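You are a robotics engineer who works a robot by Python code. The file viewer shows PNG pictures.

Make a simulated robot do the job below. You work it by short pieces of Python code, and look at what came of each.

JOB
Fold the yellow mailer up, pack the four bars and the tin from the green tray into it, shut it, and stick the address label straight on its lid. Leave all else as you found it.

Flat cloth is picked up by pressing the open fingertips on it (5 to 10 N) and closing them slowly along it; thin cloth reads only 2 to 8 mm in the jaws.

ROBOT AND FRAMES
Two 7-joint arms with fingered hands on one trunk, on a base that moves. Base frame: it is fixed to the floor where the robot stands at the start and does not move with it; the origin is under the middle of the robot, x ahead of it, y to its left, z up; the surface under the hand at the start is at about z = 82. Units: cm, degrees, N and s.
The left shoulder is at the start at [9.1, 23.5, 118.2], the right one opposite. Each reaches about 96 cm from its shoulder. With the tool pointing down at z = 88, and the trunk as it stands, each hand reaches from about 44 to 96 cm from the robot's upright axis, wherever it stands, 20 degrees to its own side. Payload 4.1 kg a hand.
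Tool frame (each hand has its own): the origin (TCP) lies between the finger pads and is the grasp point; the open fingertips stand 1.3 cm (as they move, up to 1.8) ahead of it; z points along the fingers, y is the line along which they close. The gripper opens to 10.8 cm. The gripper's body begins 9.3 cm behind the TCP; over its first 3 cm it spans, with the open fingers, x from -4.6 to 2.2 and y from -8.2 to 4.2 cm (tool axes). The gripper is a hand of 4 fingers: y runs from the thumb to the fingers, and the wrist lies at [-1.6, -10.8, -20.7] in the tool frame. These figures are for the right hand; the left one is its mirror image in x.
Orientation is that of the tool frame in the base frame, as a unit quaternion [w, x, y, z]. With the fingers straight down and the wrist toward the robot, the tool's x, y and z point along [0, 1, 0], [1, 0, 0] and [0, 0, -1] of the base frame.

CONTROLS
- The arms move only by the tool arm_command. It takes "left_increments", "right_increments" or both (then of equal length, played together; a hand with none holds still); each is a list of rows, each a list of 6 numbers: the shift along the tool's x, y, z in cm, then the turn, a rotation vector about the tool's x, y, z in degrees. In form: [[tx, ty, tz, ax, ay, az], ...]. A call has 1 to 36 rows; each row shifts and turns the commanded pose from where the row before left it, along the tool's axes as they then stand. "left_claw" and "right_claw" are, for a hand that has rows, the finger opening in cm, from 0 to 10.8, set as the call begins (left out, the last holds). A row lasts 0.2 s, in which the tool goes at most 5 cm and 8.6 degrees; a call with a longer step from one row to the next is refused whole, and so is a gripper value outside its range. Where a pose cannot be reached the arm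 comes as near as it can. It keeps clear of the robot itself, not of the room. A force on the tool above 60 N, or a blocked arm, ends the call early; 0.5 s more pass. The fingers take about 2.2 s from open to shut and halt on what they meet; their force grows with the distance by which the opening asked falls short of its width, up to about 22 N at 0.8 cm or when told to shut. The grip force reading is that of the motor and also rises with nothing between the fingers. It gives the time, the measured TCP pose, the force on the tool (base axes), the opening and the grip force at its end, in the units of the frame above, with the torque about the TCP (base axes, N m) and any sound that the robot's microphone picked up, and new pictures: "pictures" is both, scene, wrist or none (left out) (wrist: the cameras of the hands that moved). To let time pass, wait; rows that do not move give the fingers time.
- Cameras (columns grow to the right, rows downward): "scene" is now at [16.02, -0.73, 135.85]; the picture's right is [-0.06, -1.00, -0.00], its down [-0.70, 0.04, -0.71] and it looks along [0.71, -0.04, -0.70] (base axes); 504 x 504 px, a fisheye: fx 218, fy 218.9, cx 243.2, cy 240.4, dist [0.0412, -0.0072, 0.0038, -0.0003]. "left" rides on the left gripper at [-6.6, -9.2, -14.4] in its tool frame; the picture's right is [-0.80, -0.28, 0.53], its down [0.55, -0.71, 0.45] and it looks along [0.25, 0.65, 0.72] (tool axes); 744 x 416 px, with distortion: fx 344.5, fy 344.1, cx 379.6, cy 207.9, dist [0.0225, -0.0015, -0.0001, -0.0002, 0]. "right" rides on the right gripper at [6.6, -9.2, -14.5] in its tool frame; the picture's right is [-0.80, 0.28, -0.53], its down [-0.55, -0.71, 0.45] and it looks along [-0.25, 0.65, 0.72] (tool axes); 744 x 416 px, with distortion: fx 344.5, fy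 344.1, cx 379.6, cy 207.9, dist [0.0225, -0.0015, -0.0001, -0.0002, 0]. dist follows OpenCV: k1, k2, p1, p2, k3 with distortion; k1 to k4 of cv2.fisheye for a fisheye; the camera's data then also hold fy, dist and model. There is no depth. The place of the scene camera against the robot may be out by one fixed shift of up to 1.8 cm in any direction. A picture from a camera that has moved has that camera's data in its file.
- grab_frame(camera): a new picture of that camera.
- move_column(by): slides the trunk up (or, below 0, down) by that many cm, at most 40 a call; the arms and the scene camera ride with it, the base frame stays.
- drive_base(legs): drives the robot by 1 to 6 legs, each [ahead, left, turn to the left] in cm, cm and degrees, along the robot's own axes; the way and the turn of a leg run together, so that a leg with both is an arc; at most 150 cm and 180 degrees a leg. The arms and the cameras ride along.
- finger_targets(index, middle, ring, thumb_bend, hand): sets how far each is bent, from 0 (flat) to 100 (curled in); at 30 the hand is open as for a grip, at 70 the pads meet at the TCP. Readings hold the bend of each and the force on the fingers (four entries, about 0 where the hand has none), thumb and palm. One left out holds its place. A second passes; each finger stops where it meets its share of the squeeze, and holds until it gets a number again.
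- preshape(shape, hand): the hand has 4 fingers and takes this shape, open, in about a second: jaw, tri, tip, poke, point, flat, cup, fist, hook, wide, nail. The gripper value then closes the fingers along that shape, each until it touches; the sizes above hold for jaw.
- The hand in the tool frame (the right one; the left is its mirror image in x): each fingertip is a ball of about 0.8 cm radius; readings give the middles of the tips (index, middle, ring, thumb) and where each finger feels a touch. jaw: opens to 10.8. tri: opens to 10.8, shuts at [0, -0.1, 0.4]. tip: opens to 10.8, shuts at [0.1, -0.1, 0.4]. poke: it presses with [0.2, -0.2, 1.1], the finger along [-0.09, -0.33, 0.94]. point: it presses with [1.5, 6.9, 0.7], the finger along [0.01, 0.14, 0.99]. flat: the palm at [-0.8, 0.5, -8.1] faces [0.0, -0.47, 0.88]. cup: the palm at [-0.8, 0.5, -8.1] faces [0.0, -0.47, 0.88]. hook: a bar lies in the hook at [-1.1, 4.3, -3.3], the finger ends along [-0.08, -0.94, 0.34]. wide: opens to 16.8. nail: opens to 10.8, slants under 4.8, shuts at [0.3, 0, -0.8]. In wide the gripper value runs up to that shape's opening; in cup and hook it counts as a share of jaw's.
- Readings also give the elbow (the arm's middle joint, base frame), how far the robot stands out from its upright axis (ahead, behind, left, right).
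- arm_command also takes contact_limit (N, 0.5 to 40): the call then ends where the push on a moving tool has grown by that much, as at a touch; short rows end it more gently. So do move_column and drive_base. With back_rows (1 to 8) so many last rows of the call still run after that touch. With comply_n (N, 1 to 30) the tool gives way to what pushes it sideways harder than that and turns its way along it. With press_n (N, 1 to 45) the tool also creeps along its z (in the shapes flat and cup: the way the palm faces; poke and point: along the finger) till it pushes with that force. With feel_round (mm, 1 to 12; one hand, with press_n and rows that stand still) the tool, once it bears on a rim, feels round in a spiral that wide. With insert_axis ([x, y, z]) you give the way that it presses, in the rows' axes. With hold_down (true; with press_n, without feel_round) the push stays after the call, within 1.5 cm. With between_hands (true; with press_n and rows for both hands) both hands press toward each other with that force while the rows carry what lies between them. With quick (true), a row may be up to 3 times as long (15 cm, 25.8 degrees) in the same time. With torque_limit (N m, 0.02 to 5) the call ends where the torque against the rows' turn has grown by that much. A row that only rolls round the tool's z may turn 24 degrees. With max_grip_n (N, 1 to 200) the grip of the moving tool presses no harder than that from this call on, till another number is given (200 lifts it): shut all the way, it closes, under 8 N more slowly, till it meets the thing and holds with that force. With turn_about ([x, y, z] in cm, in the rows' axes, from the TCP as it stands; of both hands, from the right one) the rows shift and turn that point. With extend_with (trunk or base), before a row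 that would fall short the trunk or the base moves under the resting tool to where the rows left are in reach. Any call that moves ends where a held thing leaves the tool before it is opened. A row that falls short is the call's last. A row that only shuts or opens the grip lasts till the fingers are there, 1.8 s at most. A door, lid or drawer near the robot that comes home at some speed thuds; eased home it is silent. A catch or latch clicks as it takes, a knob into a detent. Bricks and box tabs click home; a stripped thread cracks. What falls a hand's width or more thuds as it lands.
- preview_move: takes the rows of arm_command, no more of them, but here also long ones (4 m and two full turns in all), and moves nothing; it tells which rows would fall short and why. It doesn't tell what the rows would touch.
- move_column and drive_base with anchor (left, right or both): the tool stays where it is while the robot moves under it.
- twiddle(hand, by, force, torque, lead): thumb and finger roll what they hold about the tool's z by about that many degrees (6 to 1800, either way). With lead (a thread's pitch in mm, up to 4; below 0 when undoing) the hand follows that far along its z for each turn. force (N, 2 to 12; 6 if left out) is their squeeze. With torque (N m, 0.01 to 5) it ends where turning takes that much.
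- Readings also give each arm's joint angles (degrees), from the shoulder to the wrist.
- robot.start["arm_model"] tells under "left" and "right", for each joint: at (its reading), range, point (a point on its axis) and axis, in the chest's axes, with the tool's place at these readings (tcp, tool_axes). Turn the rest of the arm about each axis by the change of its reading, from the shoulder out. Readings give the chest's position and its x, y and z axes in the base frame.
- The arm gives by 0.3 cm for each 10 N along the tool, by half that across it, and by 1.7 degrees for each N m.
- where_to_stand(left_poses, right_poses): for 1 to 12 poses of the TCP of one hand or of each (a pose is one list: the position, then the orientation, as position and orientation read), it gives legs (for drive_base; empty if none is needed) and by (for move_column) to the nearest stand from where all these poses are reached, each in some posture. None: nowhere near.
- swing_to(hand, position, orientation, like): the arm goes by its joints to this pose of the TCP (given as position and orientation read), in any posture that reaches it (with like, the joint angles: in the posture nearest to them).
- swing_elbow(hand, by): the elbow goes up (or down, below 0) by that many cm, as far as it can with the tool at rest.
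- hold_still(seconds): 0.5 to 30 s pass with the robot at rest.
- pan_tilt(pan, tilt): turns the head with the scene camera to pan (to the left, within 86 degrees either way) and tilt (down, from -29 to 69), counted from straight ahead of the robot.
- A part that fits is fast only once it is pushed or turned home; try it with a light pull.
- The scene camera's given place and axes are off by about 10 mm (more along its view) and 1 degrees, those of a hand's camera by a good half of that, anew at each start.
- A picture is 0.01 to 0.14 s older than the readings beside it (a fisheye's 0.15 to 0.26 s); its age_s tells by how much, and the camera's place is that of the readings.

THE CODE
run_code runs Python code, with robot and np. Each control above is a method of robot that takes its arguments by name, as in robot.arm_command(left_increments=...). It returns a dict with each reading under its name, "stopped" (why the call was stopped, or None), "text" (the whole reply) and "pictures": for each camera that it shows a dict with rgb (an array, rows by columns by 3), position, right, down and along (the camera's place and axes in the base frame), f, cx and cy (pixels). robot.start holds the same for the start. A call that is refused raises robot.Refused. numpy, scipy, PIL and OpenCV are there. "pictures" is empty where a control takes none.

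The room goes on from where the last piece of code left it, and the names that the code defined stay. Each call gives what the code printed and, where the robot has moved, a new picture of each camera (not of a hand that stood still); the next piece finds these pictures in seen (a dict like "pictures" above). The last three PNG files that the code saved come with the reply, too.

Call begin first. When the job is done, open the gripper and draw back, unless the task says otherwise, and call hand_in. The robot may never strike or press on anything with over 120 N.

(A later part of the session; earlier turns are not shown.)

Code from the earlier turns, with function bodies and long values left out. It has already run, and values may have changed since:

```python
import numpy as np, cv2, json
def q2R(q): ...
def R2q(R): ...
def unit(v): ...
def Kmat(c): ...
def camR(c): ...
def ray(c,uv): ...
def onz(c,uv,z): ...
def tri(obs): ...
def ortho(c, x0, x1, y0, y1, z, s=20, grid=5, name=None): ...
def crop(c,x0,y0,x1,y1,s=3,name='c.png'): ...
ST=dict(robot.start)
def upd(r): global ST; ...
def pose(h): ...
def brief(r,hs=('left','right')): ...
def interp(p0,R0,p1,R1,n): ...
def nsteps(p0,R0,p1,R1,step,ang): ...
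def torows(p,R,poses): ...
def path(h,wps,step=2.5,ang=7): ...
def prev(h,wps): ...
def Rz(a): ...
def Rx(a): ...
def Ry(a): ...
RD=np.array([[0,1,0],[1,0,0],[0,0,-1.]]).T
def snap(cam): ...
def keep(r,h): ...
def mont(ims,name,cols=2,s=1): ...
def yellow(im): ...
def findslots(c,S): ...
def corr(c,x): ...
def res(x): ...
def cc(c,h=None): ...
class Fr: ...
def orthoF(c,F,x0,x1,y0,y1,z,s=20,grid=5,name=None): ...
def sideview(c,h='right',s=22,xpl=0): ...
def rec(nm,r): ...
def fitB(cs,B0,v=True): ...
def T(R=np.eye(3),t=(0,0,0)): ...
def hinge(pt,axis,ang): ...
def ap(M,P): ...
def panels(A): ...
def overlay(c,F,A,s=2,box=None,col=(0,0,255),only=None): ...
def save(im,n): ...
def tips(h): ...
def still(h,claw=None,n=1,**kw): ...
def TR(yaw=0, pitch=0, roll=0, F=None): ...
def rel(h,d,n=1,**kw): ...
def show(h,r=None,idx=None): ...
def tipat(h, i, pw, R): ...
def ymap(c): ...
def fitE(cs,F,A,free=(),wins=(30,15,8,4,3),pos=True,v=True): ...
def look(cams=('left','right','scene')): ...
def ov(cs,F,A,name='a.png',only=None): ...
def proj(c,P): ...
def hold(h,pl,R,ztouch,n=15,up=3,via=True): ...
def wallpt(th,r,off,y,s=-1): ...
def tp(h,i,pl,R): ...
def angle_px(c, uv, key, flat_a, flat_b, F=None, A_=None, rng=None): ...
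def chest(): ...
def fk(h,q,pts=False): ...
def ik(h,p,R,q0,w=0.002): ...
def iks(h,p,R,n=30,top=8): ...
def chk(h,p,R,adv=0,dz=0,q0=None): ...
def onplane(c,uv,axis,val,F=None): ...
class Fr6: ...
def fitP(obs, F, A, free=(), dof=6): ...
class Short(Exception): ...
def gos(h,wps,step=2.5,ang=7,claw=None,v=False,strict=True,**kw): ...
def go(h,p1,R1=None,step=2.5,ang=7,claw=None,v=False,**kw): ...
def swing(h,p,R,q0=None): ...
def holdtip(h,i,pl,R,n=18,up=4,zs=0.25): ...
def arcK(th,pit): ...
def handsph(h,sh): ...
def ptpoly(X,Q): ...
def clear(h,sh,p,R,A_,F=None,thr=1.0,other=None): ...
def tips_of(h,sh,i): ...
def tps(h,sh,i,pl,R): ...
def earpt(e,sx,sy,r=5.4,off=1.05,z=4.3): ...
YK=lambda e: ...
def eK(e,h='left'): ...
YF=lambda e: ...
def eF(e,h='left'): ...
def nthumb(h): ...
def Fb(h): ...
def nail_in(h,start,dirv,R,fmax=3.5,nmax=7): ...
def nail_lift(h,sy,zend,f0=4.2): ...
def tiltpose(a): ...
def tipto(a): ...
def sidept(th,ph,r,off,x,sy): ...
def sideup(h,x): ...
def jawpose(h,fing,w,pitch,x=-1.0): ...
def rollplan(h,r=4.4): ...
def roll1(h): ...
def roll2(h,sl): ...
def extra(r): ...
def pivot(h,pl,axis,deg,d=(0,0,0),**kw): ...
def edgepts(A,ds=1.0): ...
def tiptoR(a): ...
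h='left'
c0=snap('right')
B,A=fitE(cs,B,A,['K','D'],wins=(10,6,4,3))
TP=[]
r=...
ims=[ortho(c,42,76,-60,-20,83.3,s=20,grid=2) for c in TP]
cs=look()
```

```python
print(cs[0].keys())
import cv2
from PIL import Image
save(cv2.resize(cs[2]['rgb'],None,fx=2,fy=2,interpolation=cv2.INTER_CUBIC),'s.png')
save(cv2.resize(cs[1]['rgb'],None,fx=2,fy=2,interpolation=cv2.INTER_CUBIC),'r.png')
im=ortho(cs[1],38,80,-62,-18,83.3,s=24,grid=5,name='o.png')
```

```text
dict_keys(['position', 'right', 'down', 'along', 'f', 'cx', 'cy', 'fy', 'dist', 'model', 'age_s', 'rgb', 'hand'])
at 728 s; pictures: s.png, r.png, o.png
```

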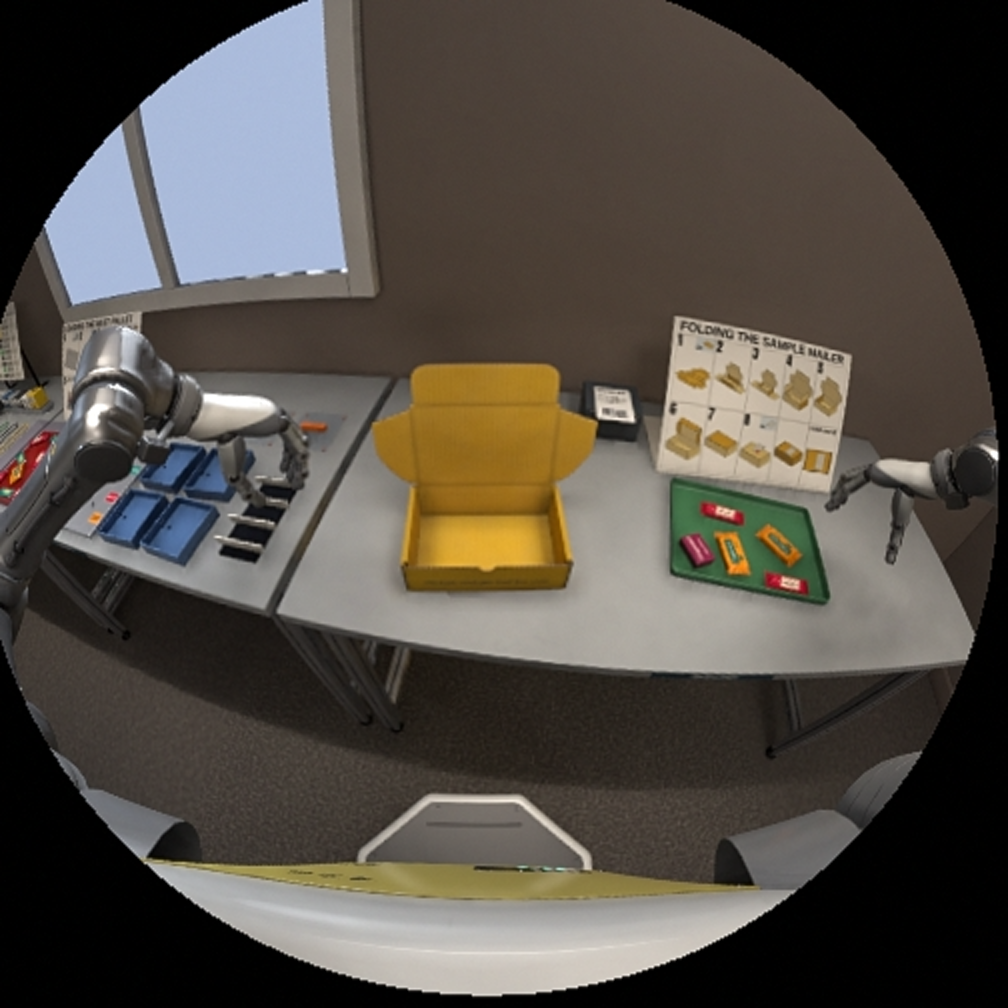

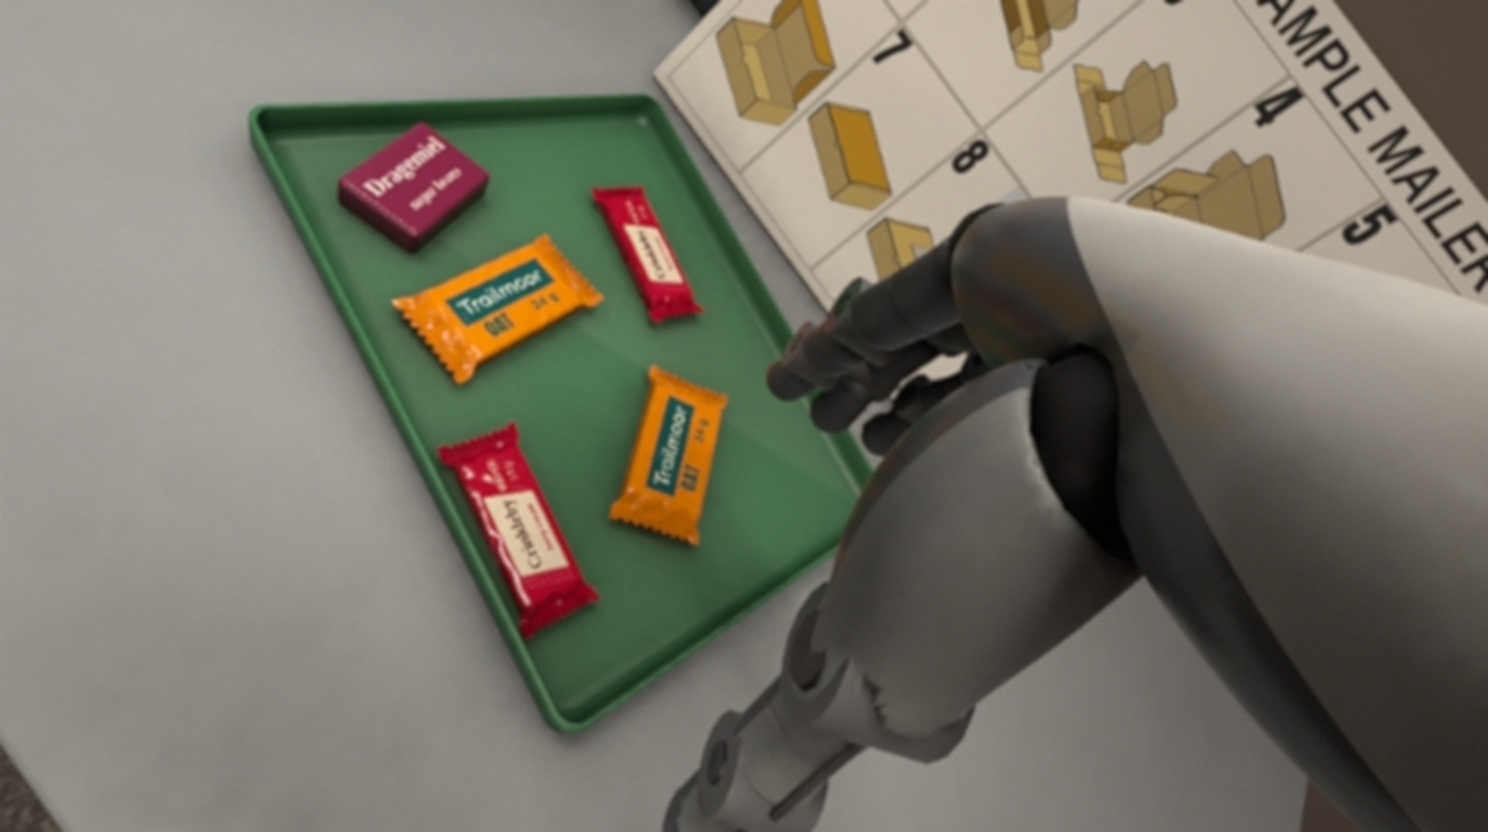

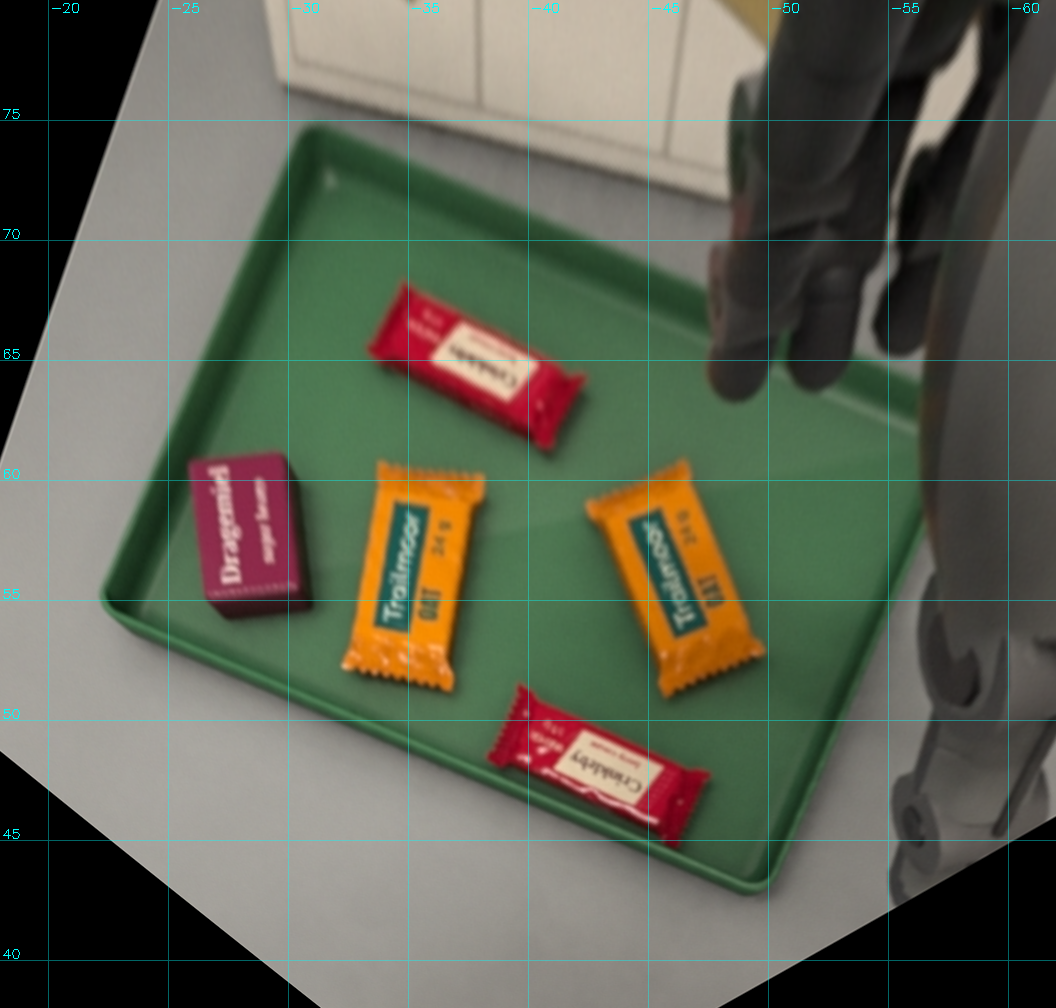

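```python
items={'o2':((56.0,-46.1),22),'o1':((56.0,-35.2),-9),'rf':((64.7,-37.9),62),'rn':((48.0,-43.0),66),'tin':((57.6,-28.3),6)}
for k,(xy,ax) in items.items():
    for yaw in (ax-90,ax+90):
        print(k,yaw,chk('right',np.array([*xy,83.7]),Rz(yaw)@RD))
print(A)
for yaw,pit in [(0,0),(0,-10),(0,10),(90,0),(45,0)]:
    for xy in [(-3,-4.5),(-1.5,-4.5),(0,-4.5),(1.8,-4.5),(3,-4.5),(0,4.5),(0,0)]:
        print(yaw,pit,xy,clear('right','jaw5',B.w([*xy,1.7]),TR(yaw,pit),A))
```

```text
o2 -68 e=0.0 m=29 q=[  70   88 -105  115   42  -67  126] elbow=[ 23 -47 123] wrist=[ 50 -37 104]
o2 112 e=0.0 m=23 q=[  65   72  -80   60  133  -92 -123] elbow=[ 32 -43 117] wrist=[ 62 -56 104]
o1 -99 e=0.0 m=10 q=[  83   73 -111  119   67  -88  162] elbow=[ 34 -42 123] wrist=[ 56 -24 104]
o1 81 e=0.0 m=27 q=[ 67  83 -86  93 137 -57 -86] elbow=[ 26 -46 121] wrist=[ 56 -46 104]
rf -28 e=0.0 m=34 q=[ 63  82 -93 110  36 -49  94] elbow=[ 26 -46 119] wrist=[ 54 -34 104]
rf 152 e=0.0 m=8 q=[  73   50  -83   46  118 -107 -149] elbow=[ 43 -34 114] wrist=[ 75 -42 104]
rn -24 e=0.0 m=20 q=[  61  105 -110  124   12  -34  105] elbow=[ 12 -48 126] wrist=[ 37 -40 104]
rn 156 e=0.0 m=24 q=[  74   79  -98   90  122  -91 -146] elbow=[ 29 -45 122] wrist=[ 59 -46 104]
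tin -84 e=0.0 m=15 q=[  80   68 -106  124   59  -91  157] elbow=[ 36 -41 121] wrist=[ 55 -18 104]
tin 96 e=0.0 m=31 q=[ 69  76 -85  95 133 -61 -88] elbow=[ 30 -44 120] wrist=[ 60 -39 104]
{'F': 85, 'K': np.float64(88.25835458909701), 'D': np.float64(-4.09346598374144), 'WL': 0, 'WR': 0, 'eKL': 90, 'eFL': 90, 'eKR': 90, 'eFR': 90, 'SR': 90, 'IR': 180, 'SL': 90, 'IL': 180}
0 0 (-3, -4.5) floor:i3 0.1,m3 0.1,t3 0.3 | F:t1 -0.9,t2 -0.7,t3 -0.7 | table:i3 0.5
0 0 (-1.5, -4.5) floor:i3 0.1,m3 0.1,t3 0.3 | F:t1 0.6,t2 0.8,t3 0.8 | table:i3 0.5
0 0 (0, -4.5) floor:i3 0.1,m3 0.1,t3 0.3 | table:i3 0.5
0 0 (1.8, -4.5) floor:i3 0.1,m3 0.1,t3 0.3 | K:m1 -0.5,m2 -0.5,r1 -0.4 | D:r1 0.1,m1 0.1,r2 0.5 | table:i3 0.5
0 0 (3, -4.5) floor:i3 0.1,m3 0.1,t3 0.3 | K:i1 -1.0,i2 -1.0,m1 -1.0 | D:r1 -0.9,m1 -0.8,i1 -0.6 | table:i3 0.5
0 0 (0, 4.5) floor:i3 0.1,m3 0.1,t3 0.3 | table:i3 0.5
0 0 (0, 0) floor:i3 0.1,m3 0.1,t3 0.3 | table:i3 0.5
0 -10 (-3, -4.5) floor:i3 -0.5,m3 -0.4,r3 -0.0 | F:t3 -0.2,t2 -0.2,t1 0.3 | table:i3 -0.1
0 -10 (-1.5, -4.5) floor:i3 -0.5,m3 -0.4,r3 -0.0 | table:i3 -0.1
0 -10 (0, -4.5) floor:i3 -0.5,m3 -0.4,r3 -0.0 | K:m1 0.7,m2 0.7,r1 0.8 | table:i3 -0.1
0 -10 (1.8, -4.5) floor:i3 -0.5,m3 -0.4,r3 -0.0 | K:r1 -1.0,r2 -1.0,m1 -0.9 | D:m1 -0.5,r1 -0.5,i1 -0.2 | table:i3 -0.1
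0 -10 (3, -4.5) floor:i3 -0.5,m3 -0.4,r3 -0.0 | K:i2 -1.0,r2 -0.9,r3 -0.9 | D:i1 -1.1,m1 -1.0,r1 -1.0 | table:i3 -0.1
0 -10 (0, 4.5) floor:i3 -0.5,m3 -0.4,r3 -0.0 | K:m1 0.7,m2 0.7,r1 0.8 | table:i3 -0.1
0 -10 (0, 0) floor:i3 -0.5,m3 -0.4,r3 -0.0 | K:m1 0.7,m2 0.7,r1 0.8 | table:i3 -0.1
0 10 (-3, -4.5) floor:t3 -0.3,i3 0.7,m3 0.7 | F:t1 -1.1,t3 -1.0,t2 -1.0 | table:t3 0.0
0 10 (-1.5, -4.5) floor:t3 -0.3,i3 0.7,m3 0.7 | F:t1 -0.4,t2 -0.2,t3 0.5 | table:t3 0.0
0 10 (0, -4.5) floor:t3 -0.3,i3 0.7,m3 0.7 | table:t3 0.0
0 10 (1.8, -4.5) floor:t3 -0.3,i3 0.7,m3 0.7 | K:m1 0.3,m2 0.3,r2 0.4 | D:r1 0.5,r2 0.5,m1 0.6 | table:t3 0.0
0 10 (3, -4.5) floor:t3 -0.3,i3 0.7,m3 0.7 | K:m1 -0.9,m2 -0.9,r2 -0.8 | D:m1 -0.5,r2 -0.4,r1 -0.4 | table:t3 0.0
0 10 (0, 4.5) floor:t3 -0.3,i3 0.7,m3 0.7 | table:t3 0.0
0 10 (0, 0) floor:t3 -0.3,i3 0.7,m3 0.7 | table:t3 0.0
90 0 (-3, -4.5) floor:i3 0.1,m3 0.1,t3 0.3 | eFR:t1 0.8 | IR:t1 0.5,t2 0.7 | table:i3 0.5
90 0 (-1.5, -4.5) floor:i3 0.1,m3 0.1,t3 0.3 | IR:t1 0.5,t2 0.7 | table:i3 0.5
90 0 (0, -4.5) floor:i3 0.1,m3 0.1,t3 0.3 | IR:t1 0.5,t2 0.7 | table:i3 0.5
90 0 (1.8, -4.5) floor:i3 0.1,m3 0.1,t3 0.3 | IR:t1 0.5,t2 0.7 | WR:wrist 0.4 | table:i3 0.5
90 0 (3, -4.5) floor:i3 0.1,m3 0.1,t3 0.3 | K:r1 0.6,r2 0.7,r3 0.7 | D:palm -0.0,r1 0.6,ring 0.7 | eKR:t1 0.9 | IR:t1 0.5,t2 0.7 | WR:wrist -0.6,ring 0.4,palm 0.7 | table:i3 0.5
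90 0 (0, 4.5) floor:i3 0.1,m3 0.1,t3 0.3 | eKL:m1 0.5,m2 0.5,r1 0.6 | SL:m1 0.8,m2 0.8,r1 0.9 | IL:m1 0.2,m2 0.2,r1 0.3 | table:i3 0.5
90 0 (0, 0) floor:i3 0.1,m3 0.1,t3 0.3 | table:i3 0.5
45 0 (-3, -4.5) floor:i3 0.1,m3 0.1,t3 0.3 | F:t1 0.2,t2 0.4,t3 0.7 | table:i3 0.5
45 0 (-1.5, -4.5) floor:i3 0.1,m3 0.1,t3 0.3 | table:i3 0.5
45 0 (0, -4.5) floor:i3 0.1,m3 0.1,t3 0.3 | K:r1 0.9,r2 0.9 | table:i3 0.5
45 0 (1.8, -4.5) floor:i3 0.1,m3 0.1,t3 0.3 | K:r1 -0.9,r2 -0.9,r3 -0.3 | D:r1 -0.5,r2 0.4,palm 0.5 | table:i3 0.5
45 0 (3, -4.5) floor:i3 0.1,m3 0.1,t3 0.3 | K:m1 -0.8,m2 -0.8,r3 -0.8 | D:r1 -1.0,palm -0.7,m1 -0.4 | table:i3 0.5
45 0 (0, 4.5) floor:i3 0.1,m3 0.1,t3 0.3 | K:r1 0.9,r2 0.9 | table:i3 0.5
45 0 (0, 0) floor:i3 0.1,m3 0.1,t3 0.3 | K:r1 0.9,r2 0.9 | table:i3 0.5
at 728 s; pictures: none, as the robot has not moved
```

```python
def RW(yaw,pitch=0): return Rz(yaw)@Ry(-pitch)@RD
p=np.array([56.0,-46.1,92]); R=RW(-68)
print(chk('right',p,R))
r=go('right',np.array([52,-46,98.]),RW(-30),claw=6.6)
r=go('right',p,R)
show('right',r)
c=cc(snap('right'),'right') if False else look(('right',))[0]
save(cv2.resize(c['rgb'],None,fx=2,fy=2,interpolation=cv2.INTER_CUBIC),'r.png')
ortho(c,42,68,-58,-30,83.3,s=32,grid=2,name='o.png')
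print(tips('right'))
```

```text
e=0.0 m=24 q=[  82   94 -108  120   51  -71  119] elbow=[ 21 -47 127] wrist=[ 50 -37 113]
r tcp [ -2.44 -52.4    9.95] F [ 0.49  1.25 -0.7 ] ff [0.0, 0.1, 0.1, 0.0, 0.0, 0.1] tip  touch None 
[[ 58.16 -49.38  91.53]
 [ 56.5  -50.17  91.64]
 [ 54.73 -50.86  91.83]
 [ 54.   -42.37  91.66]]
at 732 s; pictures: scene, right, r.png, o.png
```

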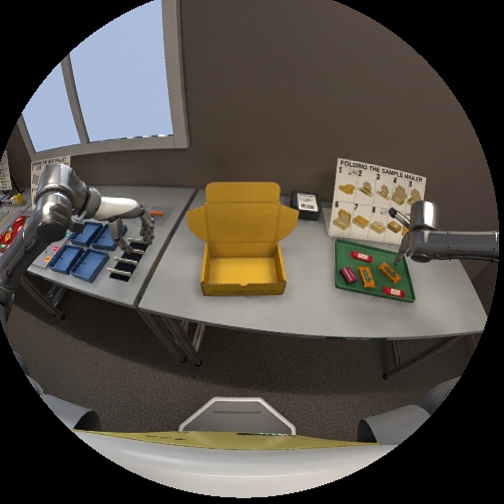

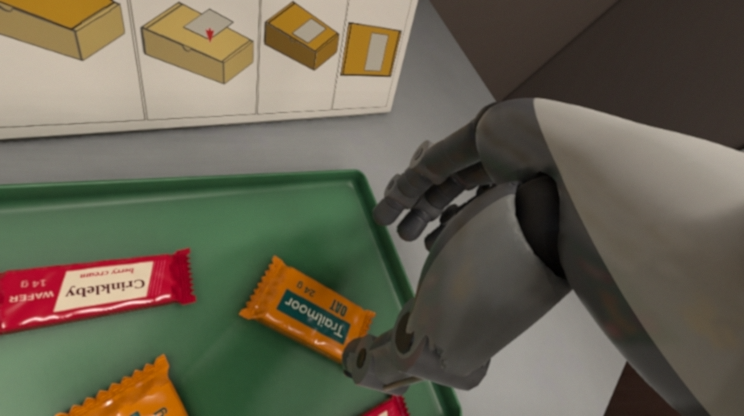

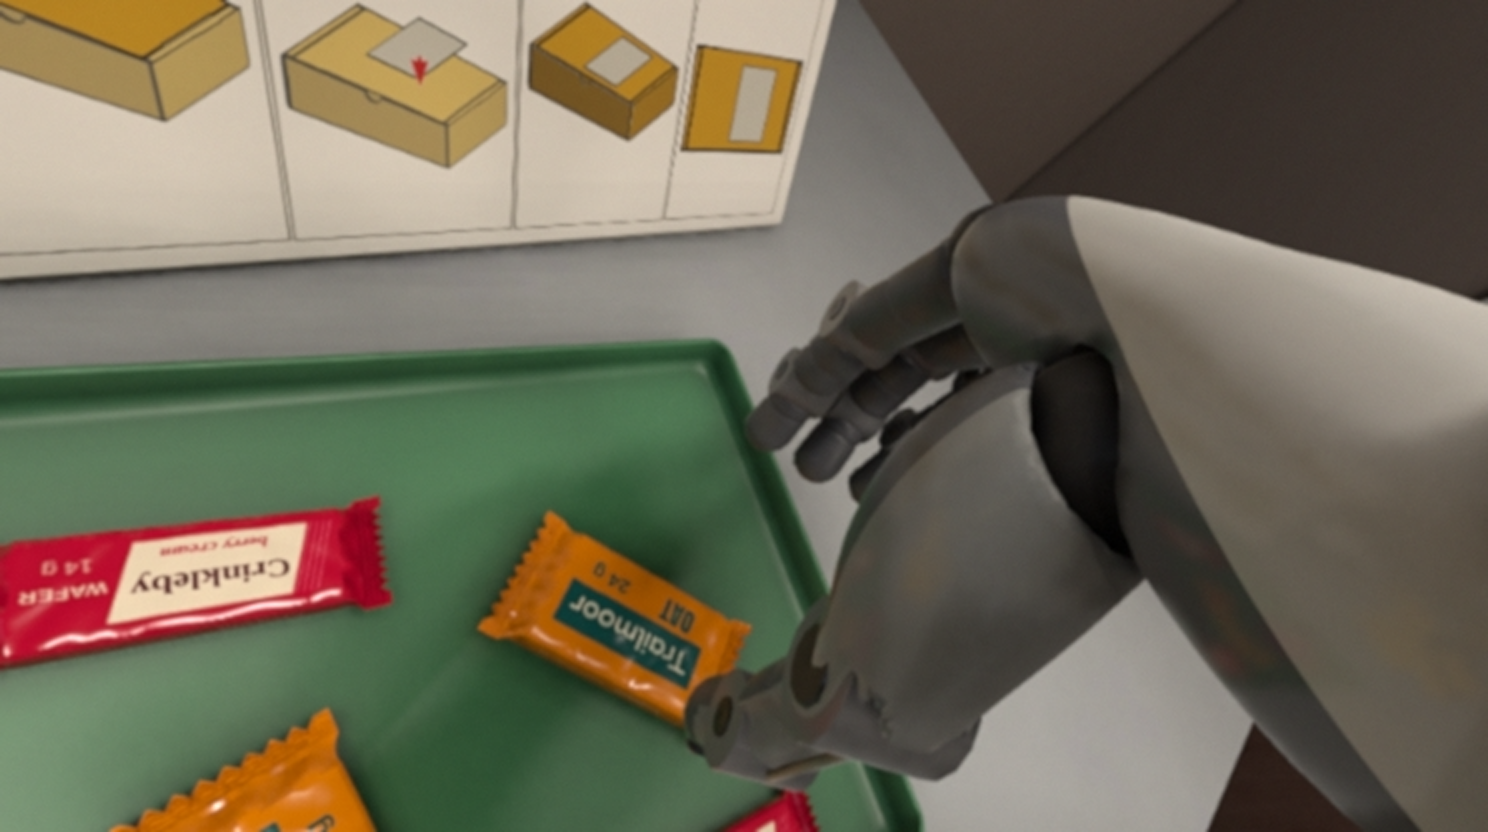

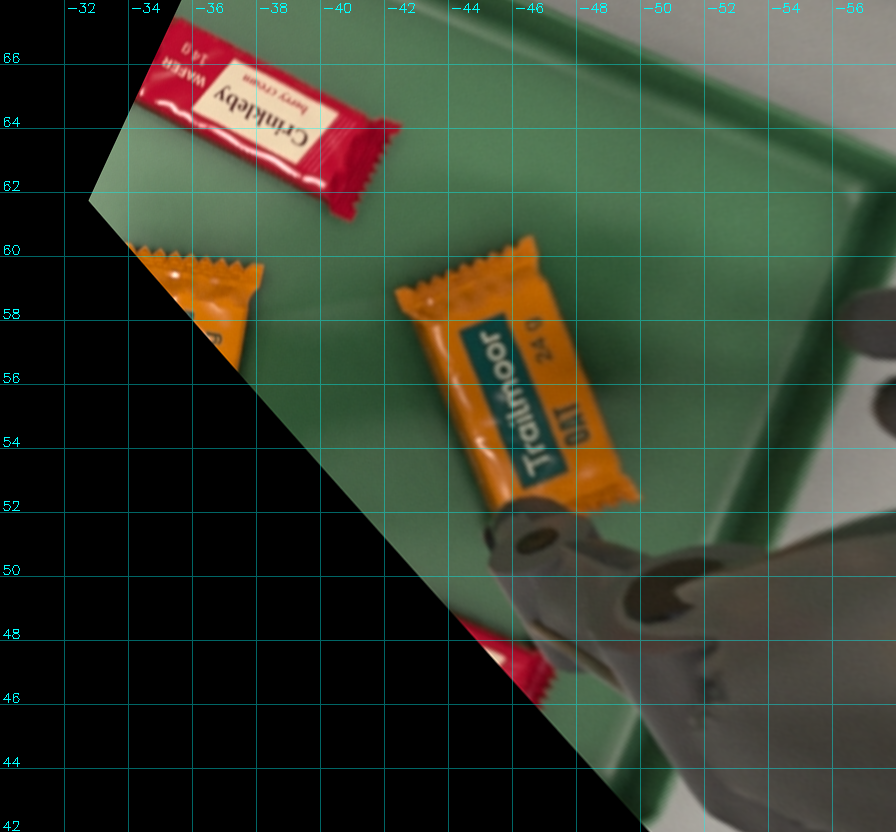

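```python
R=RW(-68)
r=go('right',np.array([56.0,-46.0,85.6]),R)
r=go('right',np.array([56.0,-46.0,83.0]),R,step=0.2,contact_limit=2)
print(r['stopped']); show('right',r); print(pose('right')[0], tips('right'))
```

```text
stopped in row 12 (right hand): the force on the tool changed by as much as was asked; the commanded pose now lies on the row's line, as far along as the tool got
r tcp [ -2.08 -52.54   1.67] F [0.43 0.84 0.3 ] ff [0.0, 0.7, 0.1, 0.0, 0.1, 0.0] tip  touch [None, [-1.59, -56.76, 0.34], None, None] stopped in row 12 (right hand): the force on the tool changed by as much as was asked; the commanded pose now lies on the row's line, as far along as the tool got
[ 56.17 -46.19  83.67] [[ 58.51 -49.55  83.25]
 [ 56.86 -50.21  83.21]
 [ 55.08 -51.03  83.55]
 [ 54.33 -42.54  83.38]]
at 736 s; pictures: scene, right
```

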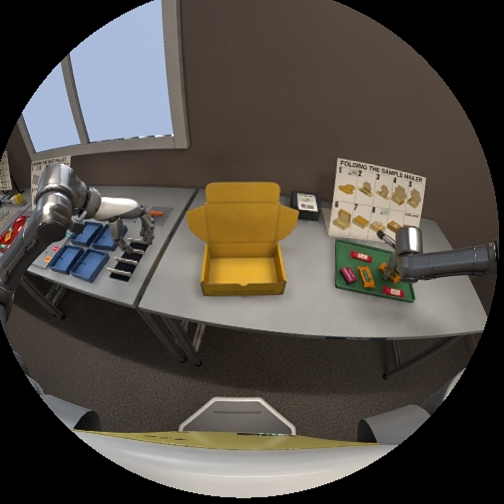

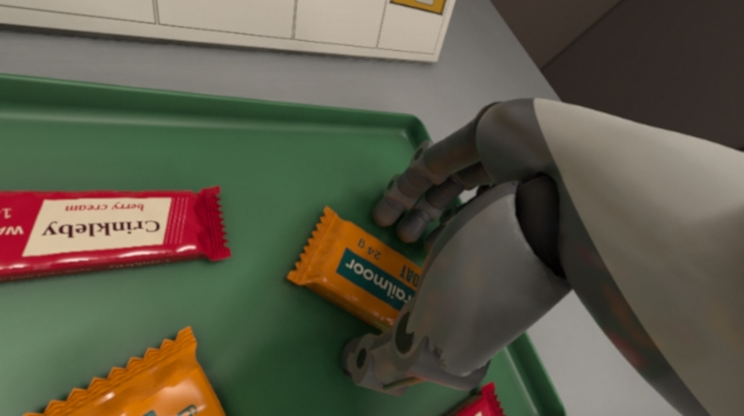

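```python
r=rel('right',[0,0,0.08],1)
r=still('right',claw=0,n=1,max_grip_n=6)
r=still('right',n=4)
show('right',r); print(ST['right_opening'],ST['right_gripper_force'],ST['right_finger forces'])
r=rel('right',[0,0,4],5)
show('right',r); print(ST['right_opening'],ST['right_gripper_force'],ST['right_finger forces'],r['stopped'])
```

```text
r tcp [ -2.28 -52.48   1.83] F [0.54 0.65 0.2 ] ff [3.0, 1.8, 1.3, 0.0, 6.0, 0.0] tip  touch [[-0.75, -53.61, 1.37], [-2.32, -54.39, 1.43], [-3.88, -55.27, 1.63], [-3.42, -50.44, 1.49]] 
3.54 5.9 [3.0, 1.8, 1.3, 0.0, 6.0, 0.0]
r tcp [ -2.08 -52.44   5.59] F [-0.06 -0.41  0.2 ] ff [3.2, 1.4, 0.8, 0.0, 5.4, 0.1] tip  touch [[-0.66, -53.65, 5.23], [-2.18, -54.39, 5.22], [-3.78, -55.26, 5.48], [-3.29, -50.57, 5.29]] 
3.53 6.7 [3.2, 1.4, 0.8, 0.0, 5.4, 0.1] None
at 741 s; pictures: scene, right
```

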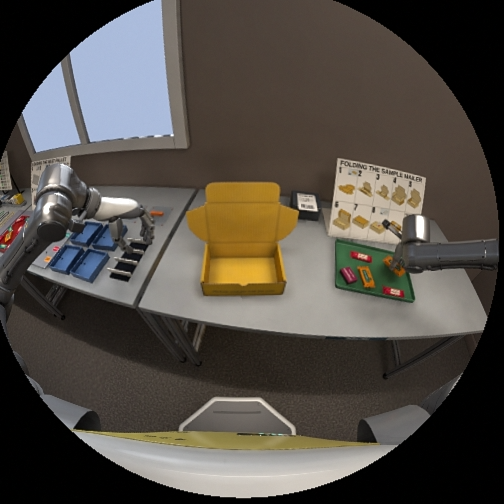

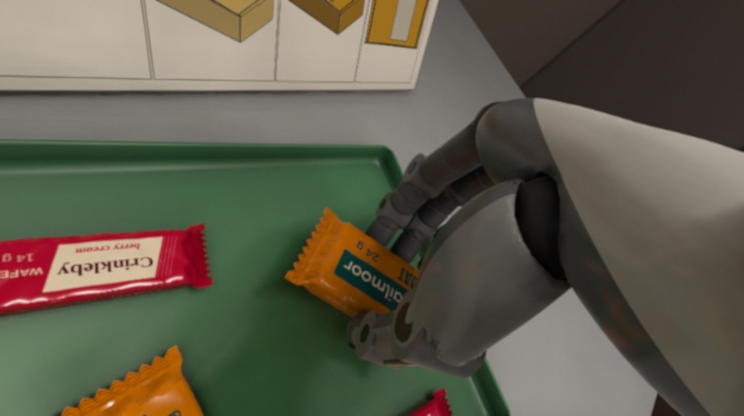

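```python
print(chk('right',B.w([-0.5,4.2,12]),TR(0)),chk('right',B.w([-0.5,4.2,2]),TR(0)))
p0=pose('right')[0]
r=gos('right',[(np.array([p0[0],p0[1],95]),RW(-68)),(B.w([-3,-22,13]),TR(-20)),(B.w([-0.5,4.2,12]),TR(0))],step=2.5)
show('right',r); print(ST['right_opening'],r['stopped'],ST['right_joint angles'])
cs=look()
B2,A2=fitE(cs,B,A,['F','K','D'])
ov(cs,B2,A2)
```

```text
e=0.0 m=18 q=[ 101   37 -104  126   51  -74  120] elbow=[ 49 -22 128] wrist=[ 52  10 115] e=0.0 m=24 q=[  90   32 -109  120   38  -73  123] elbow=[ 50 -21 120] wrist=[ 52  10 105]
r tcp [-0.33  4.34 11.85] F [-0.09 -0.11  0.  ] ff [3.3, 1.5, 0.9, 0.1, 5.5, 0.0] tip  touch [[1.47, 5.25, 11.47], [1.32, 3.34, 11.49], [1.38, 1.47, 11.63], [-2.64, 4.15, 11.58]] 
3.5 None [100.1, 37.3, -103.2, 126.0, 50.2, -75.4, 120.0]
Fr(62.96,5.78,82.00,-5.03) {'F': np.float64(85.0), 'K': np.float64(88.7), 'D': np.float64(-4.2)} n [121, 70, 180] med 0.48
at 746 s; pictures: scene, right, a.png
```

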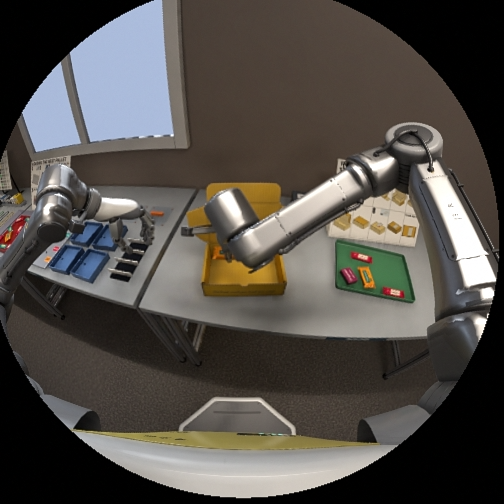

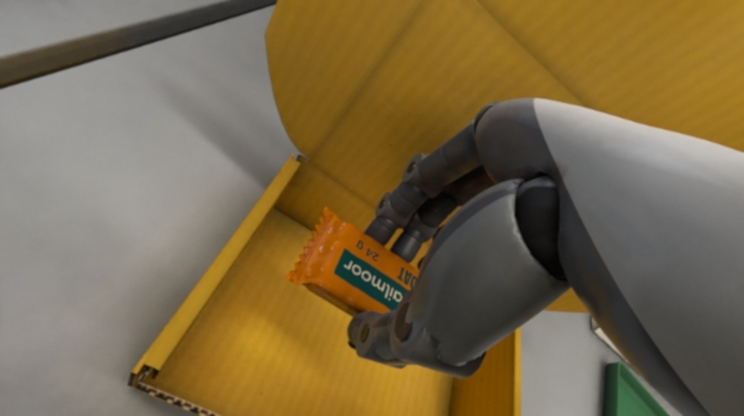

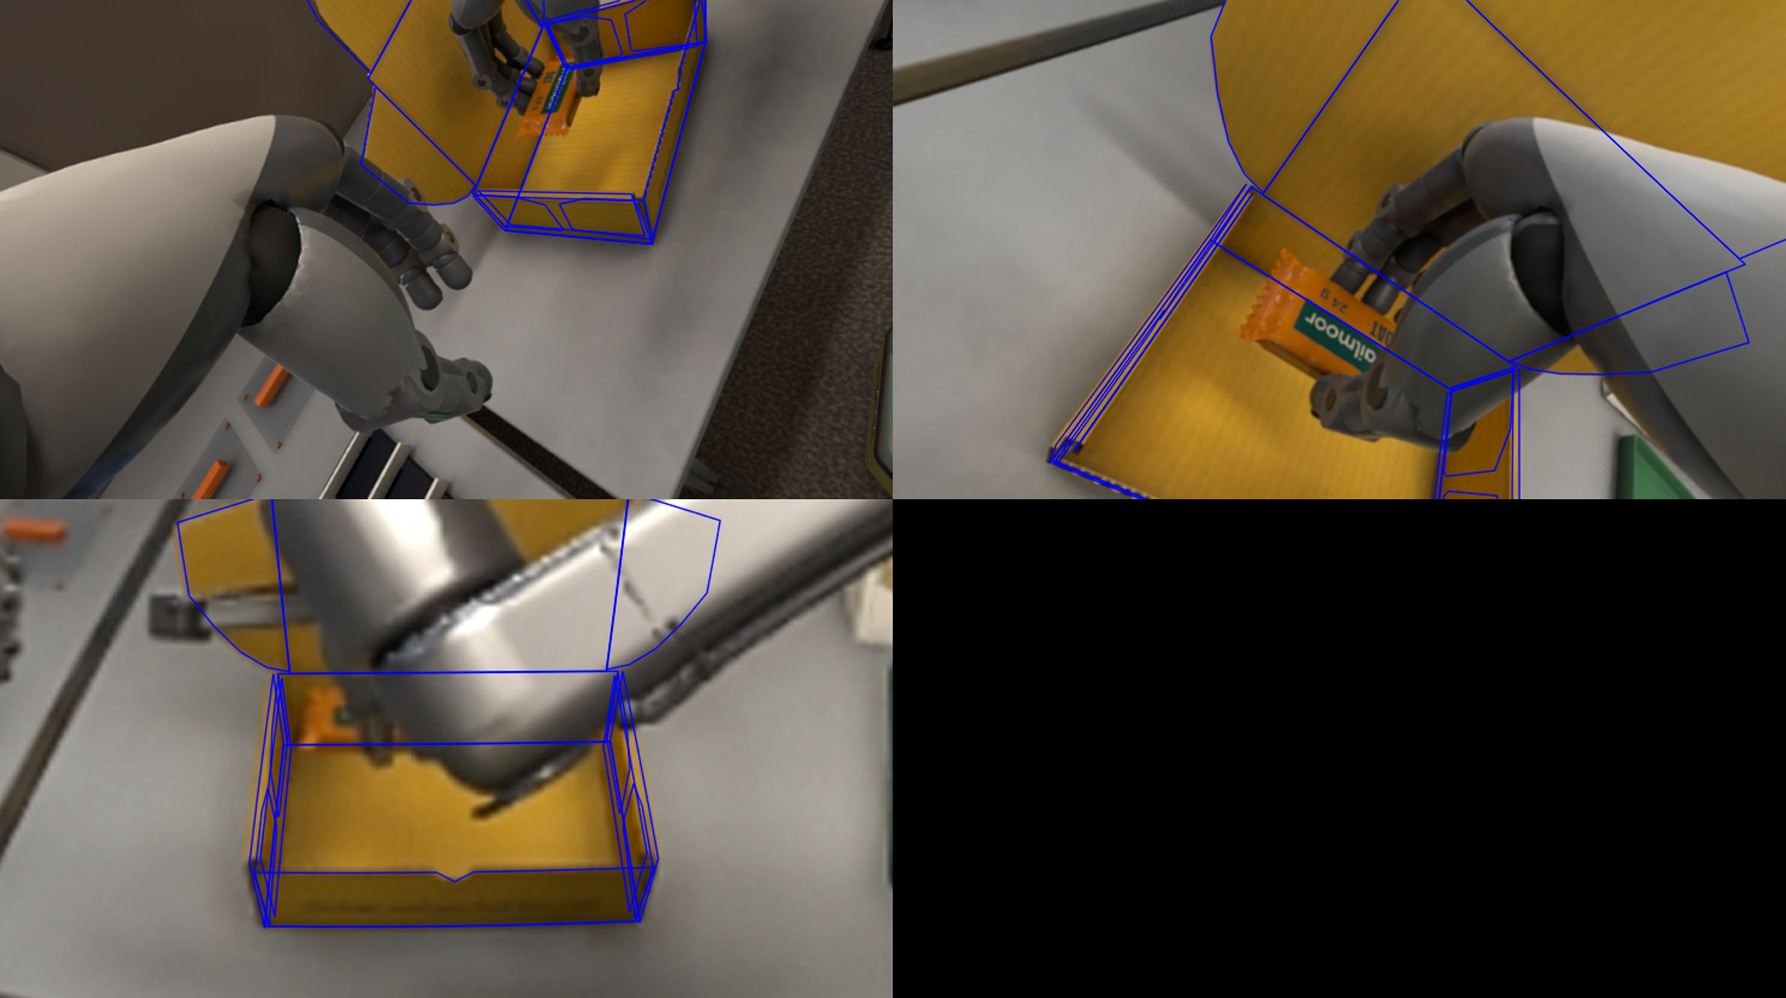

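```python
B=Fr(62.98,5.85,82,-5.1)
for sh,pit,x,z in [('jaw5',8,1.0,2.0),('jaw5',15,2.0,2.3),('jaw5',20,2.7,2.5),('jaw5',25,3.2,2.7),('jaw0',0,-3.2,1.8),('jaw0',-10,-3.4,1.8),('jaw0',0,1.6,1.8),('jaw0',10,1.8,1.8),('poke',0,-2.5,1.8),('poke',-10,-3,1.8),('poke',0,2.2,1.8),('poke',10,2.4,1.8)]:
    print(sh,pit,x,clear('right',sh,B.w([x,4.5,z]),TR(0,pit),A,thr=1.5), chk('right',B.w([x,4.5,z]),TR(0,pit))[:12])
```

```text
jaw5 8 1.0 floor:t3 0.1,i3 0.9,m3 0.9 | K:m1 0.9,m2 0.9,r1 1.1 | D:m1 1.1,m2 1.1,r1 1.1 | table:t3 0.4 e=0.0 m=25 q
jaw5 15 2.0 floor:t3 0.0 | K:m1 0.5,m2 0.5,m3 0.7 | D:m1 0.5,m2 0.5,r1 0.7 | table:t3 0.4 e=0.0 m=26 q
jaw5 20 2.7 floor:t3 -0.1,t2 1.4 | K:m2 0.2,m3 0.2,r3 0.4 | D:m1 0.3,m2 0.3,r2 0.5 | table:t3 0.3 e=0.0 m=26 q
jaw5 25 3.2 floor:t3 -0.1,t2 1.2 | K:m2 -0.0,m3 -0.0,i2 0.1 | D:m2 0.2,m1 0.3,r2 0.4 | table:t3 0.2 e=0.0 m=26 q
jaw0 0 -3.2 floor:i3 0.2,m3 0.3,t3 0.4 | F:t1 0.2,t2 0.4 | table:i3 0.5 e=0.0 m=20 q
jaw0 -10 -3.4 floor:i3 0.1,m3 0.3,r3 0.5 | F:t1 1.1,t2 1.3 | table:i3 0.5 e=0.0 m=23 q
jaw0 0 1.6 floor:i3 0.2,m3 0.3,t3 0.4 | table:i3 0.5 e=0.0 m=28 q
jaw0 10 1.8 floor:i3 0.3,m3 0.4,t3 0.4 | table:i3 0.6 e=0.0 m=26 q
poke 0 -2.5 floor:i3 0.3 | F:t1 -0.4,t2 -0.2 | table:i3 0.7 e=0.0 m=22 q
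poke -10 -3 floor:i3 0.3,i2 1.4 | F:t1 0.4,t2 0.6 | table:i3 0.7 e=0.0 m=24 q
poke 0 2.2 floor:i3 0.3 | K:m1 0.8,m2 0.8,r2 1.1 | D:m1 0.9,r1 1.1,i1 1.4 | table:i3 0.7 e=0.0 m=29 q
poke 10 2.4 floor:i3 0.3 | K:m1 1.2,m2 1.2 | table:i3 0.7 e=0.0 m=27 q
at 746 s; pictures: none, as the robot has not moved
```

```python
def setdown(xy,R,zt,open_,zup=5.0):
    r=gos('right',[(B.w([xy[0]-0.5,xy[1],9]),R),(B.w([xy[0],xy[1],zt+1.2]),R)],step=1.5,contact_limit=3)
    print('a',r['stopped']); 
    if r['stopped']: show('right',r); return r
    r=go('right',B.w([xy[0],xy[1],zt]),R,step=0.25,contact_limit=1.5)
    print('b',r['stopped']); show('right',r)
    r=still('right',claw=open_,n=2)
    r=go('right',B.w([xy[0]-0.3,xy[1],zup]),R,step=1,contact_limit=3)
    print('c',r['stopped']); show('right',r)
    return r
r=setdown((0.8,4.7),TR(0,5),1.8,4.8)
cs=look(); mont([orthoF(cs[1],B,-9,9,-12,12,1.0,s=30,grid=2)],'o.png',1)
```

```text
a None
b stopped in row 5 (right hand): the force on the tool changed by as much as was asked; the commanded pose now lies on the row's line, as far along as the tool got
r tcp [0.73 4.57 1.93] F [-0.01  0.1   0.6 ] ff [3.3, 1.5, 0.8, 0.1, 5.8, 0.1] tip  touch [[2.54, 5.41, 1.76], [2.5, 3.58, 1.71], [2.49, 1.87, 1.93], [-1.56, 4.37, 1.4]] stopped in row 5 (right hand): the force on the tool changed by as much as was asked; the commanded pose now lies on the row's line, as far along as the tool got
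c None
r tcp [0.56 4.86 5.06] F [-0.38 -0.23  0.1 ] ff [0.0, 0.0, 0.0, 0.0, 0.0, 0.0] tip  touch None
at 756 s; pictures: scene, right, o.png
```

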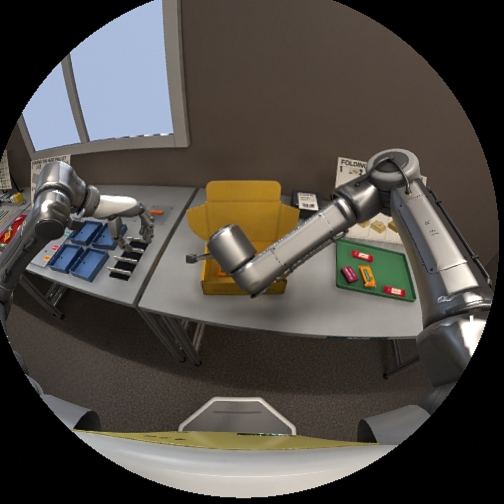

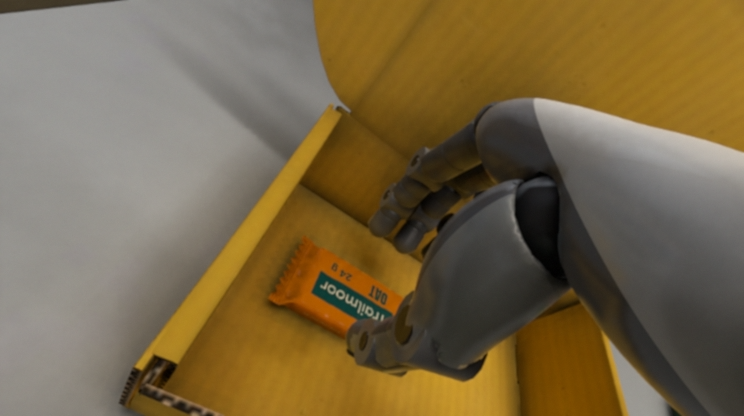

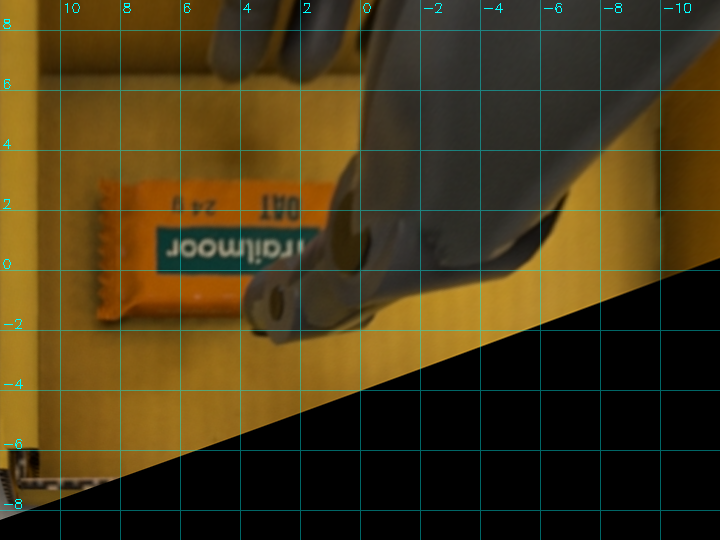

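```python
def nudge(y,x0,x1):
    R=TR(0,-6)
    r=still('right',claw=0.3,n=1)
    r=go('right',B.w([x0,y,5]),R,step=1.5,contact_limit=3)
    print('a',r['stopped'])
    r=go('right',B.w([x0,y,1.85]),R,step=0.5,contact_limit=1.5)
    print('b',r['stopped']); show('right',r)
    if r['stopped']: return r
    r=go('right',B.w([x1,y,1.85]),TR(0,0),step=0.5,contact_limit=2)
    print('c',r['stopped']); show('right',r)
    r=gos('right',[(B.w([x1-1,y,2.5]),TR(0)),(B.w([-1,y,13]),TR(0))],step=2)
    return r
r=nudge(4.9,-3.3,1.3)
cs=look(); mont([orthoF(cs[1],B,-9,9,-12,12,1.0,s=30,grid=2)],'o.png',1)
```

```text
a None
b stopped in row 7 (right hand): the force on the tool changed by as much as was asked; the commanded pose now lies on the row's line, as far along as the tool got
r tcp [-3.3   5.    2.36] F [-0.32  0.17  1.3 ] ff [0.1, 0.9, 0.1, 0.0, 0.0, 0.0] tip  touch [None, [-1.17, 4.01, 1.68], None, None] stopped in row 7 (right hand): the force on the tool changed by as much as was asked; the commanded pose now lies on the row's line, as far along as the tool got
at 763 s; pictures: scene, right, o.png
```

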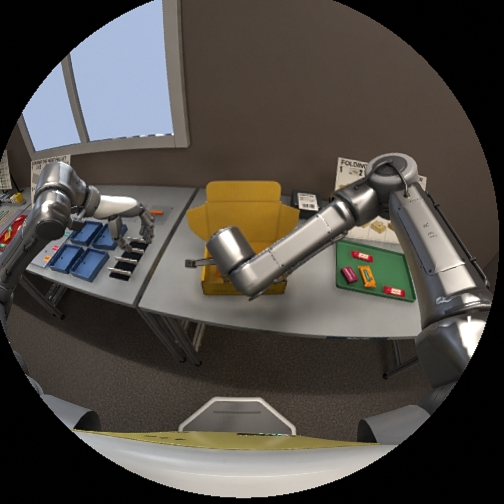

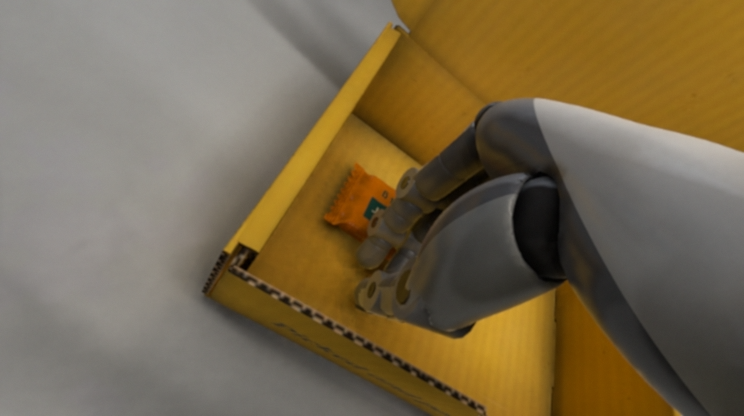

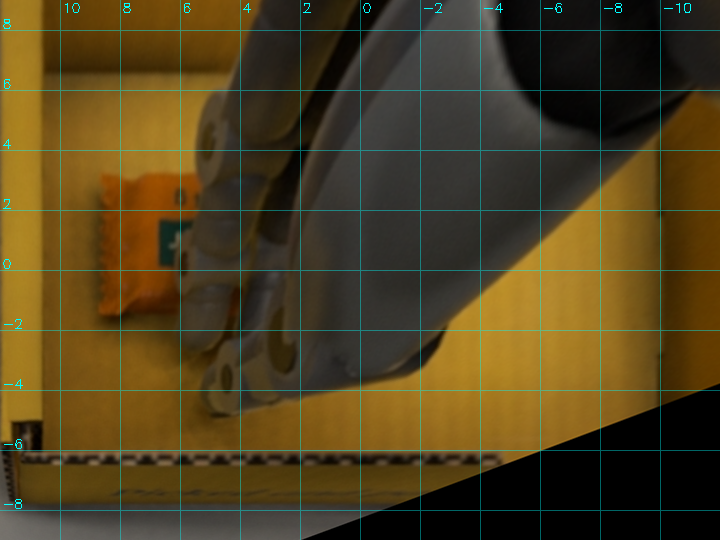

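```python
r=gos('right',[(B.w([-2.0,4.9,2.1]),TR(0,2)),(B.w([1.1,4.9,1.9]),TR(0,8))],step=0.4,contact_limit=2.5)
print(r['stopped']); show('right',r)
pl=B.l(pose('right')[0]) if hasattr(B,'l') else None
r=gos('right',[(B.w([0,4.9,2.8]),TR(0,4)),(B.w([-1,4.9,13]),TR(0))],step=2)
cs=look(); mont([orthoF(cs[1],B,-9,9,-12,12,1.0,s=30,grid=2)],'o.png',1)
```

```text
None
r tcp [1.06 4.91 1.89] F [-2.36  0.59  0.6 ] ff [0.1, 1.2, 0.0, 0.0, 0.0, 0.0] tip  touch [None, [3.17, 4.06, 1.7], None, None]
at 767 s; pictures: scene, right, o.png
```

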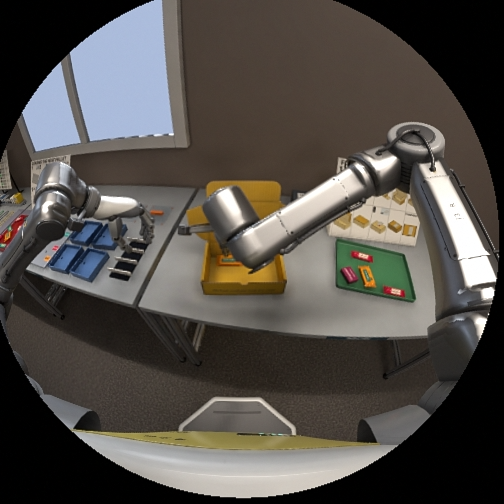

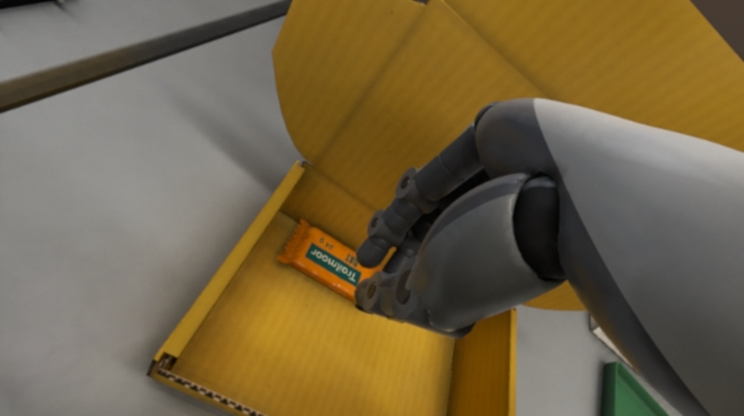

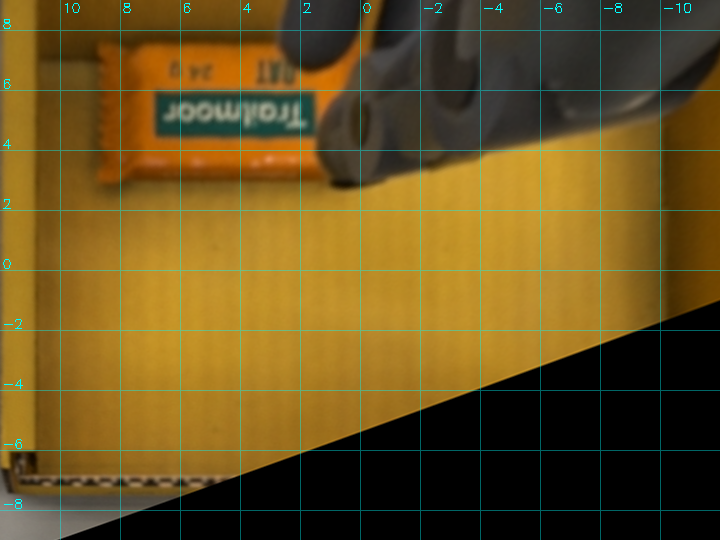

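```python
R=RW(-97)
print(chk('right',np.array([56.3,-35.2,88]),R))
r=gos('right',[(B.w([-3,-22,14]),TR(-25)),(np.array([56.2,-35.3,94]),RW(-75)),(np.array([56.2,-35.3,88]),R)],claw=5.4)
show('right',r); print(ST['right_joint angles'])
c=look(('right',))[0]
ortho(c,46,68,-46,-22,83.3,s=36,grid=2,name='o.png')
print(tips('right'))
```

```text
e=0.0 m=14 q=[  89   76 -113  122   69  -89  158] elbow=[ 33 -42 126] wrist=[ 56 -24 109]
r tcp [ -3.2  -41.66   6.17] F [ 0.58 -0.85 -0.2 ] ff [0.0, 0.0, 0.0, 0.0, 0.1, 0.0] tip  touch None 
[87.4, 76.6, -110.1, 123.4, 68.6, -91.0, 158.4]
[[ 56.6  -38.87  87.78]
 [ 54.71 -38.7   87.81]
 [ 52.95 -38.41  88.14]
 [ 56.25 -31.87  87.9 ]]
at 773 s; pictures: scene, right, o.png
```

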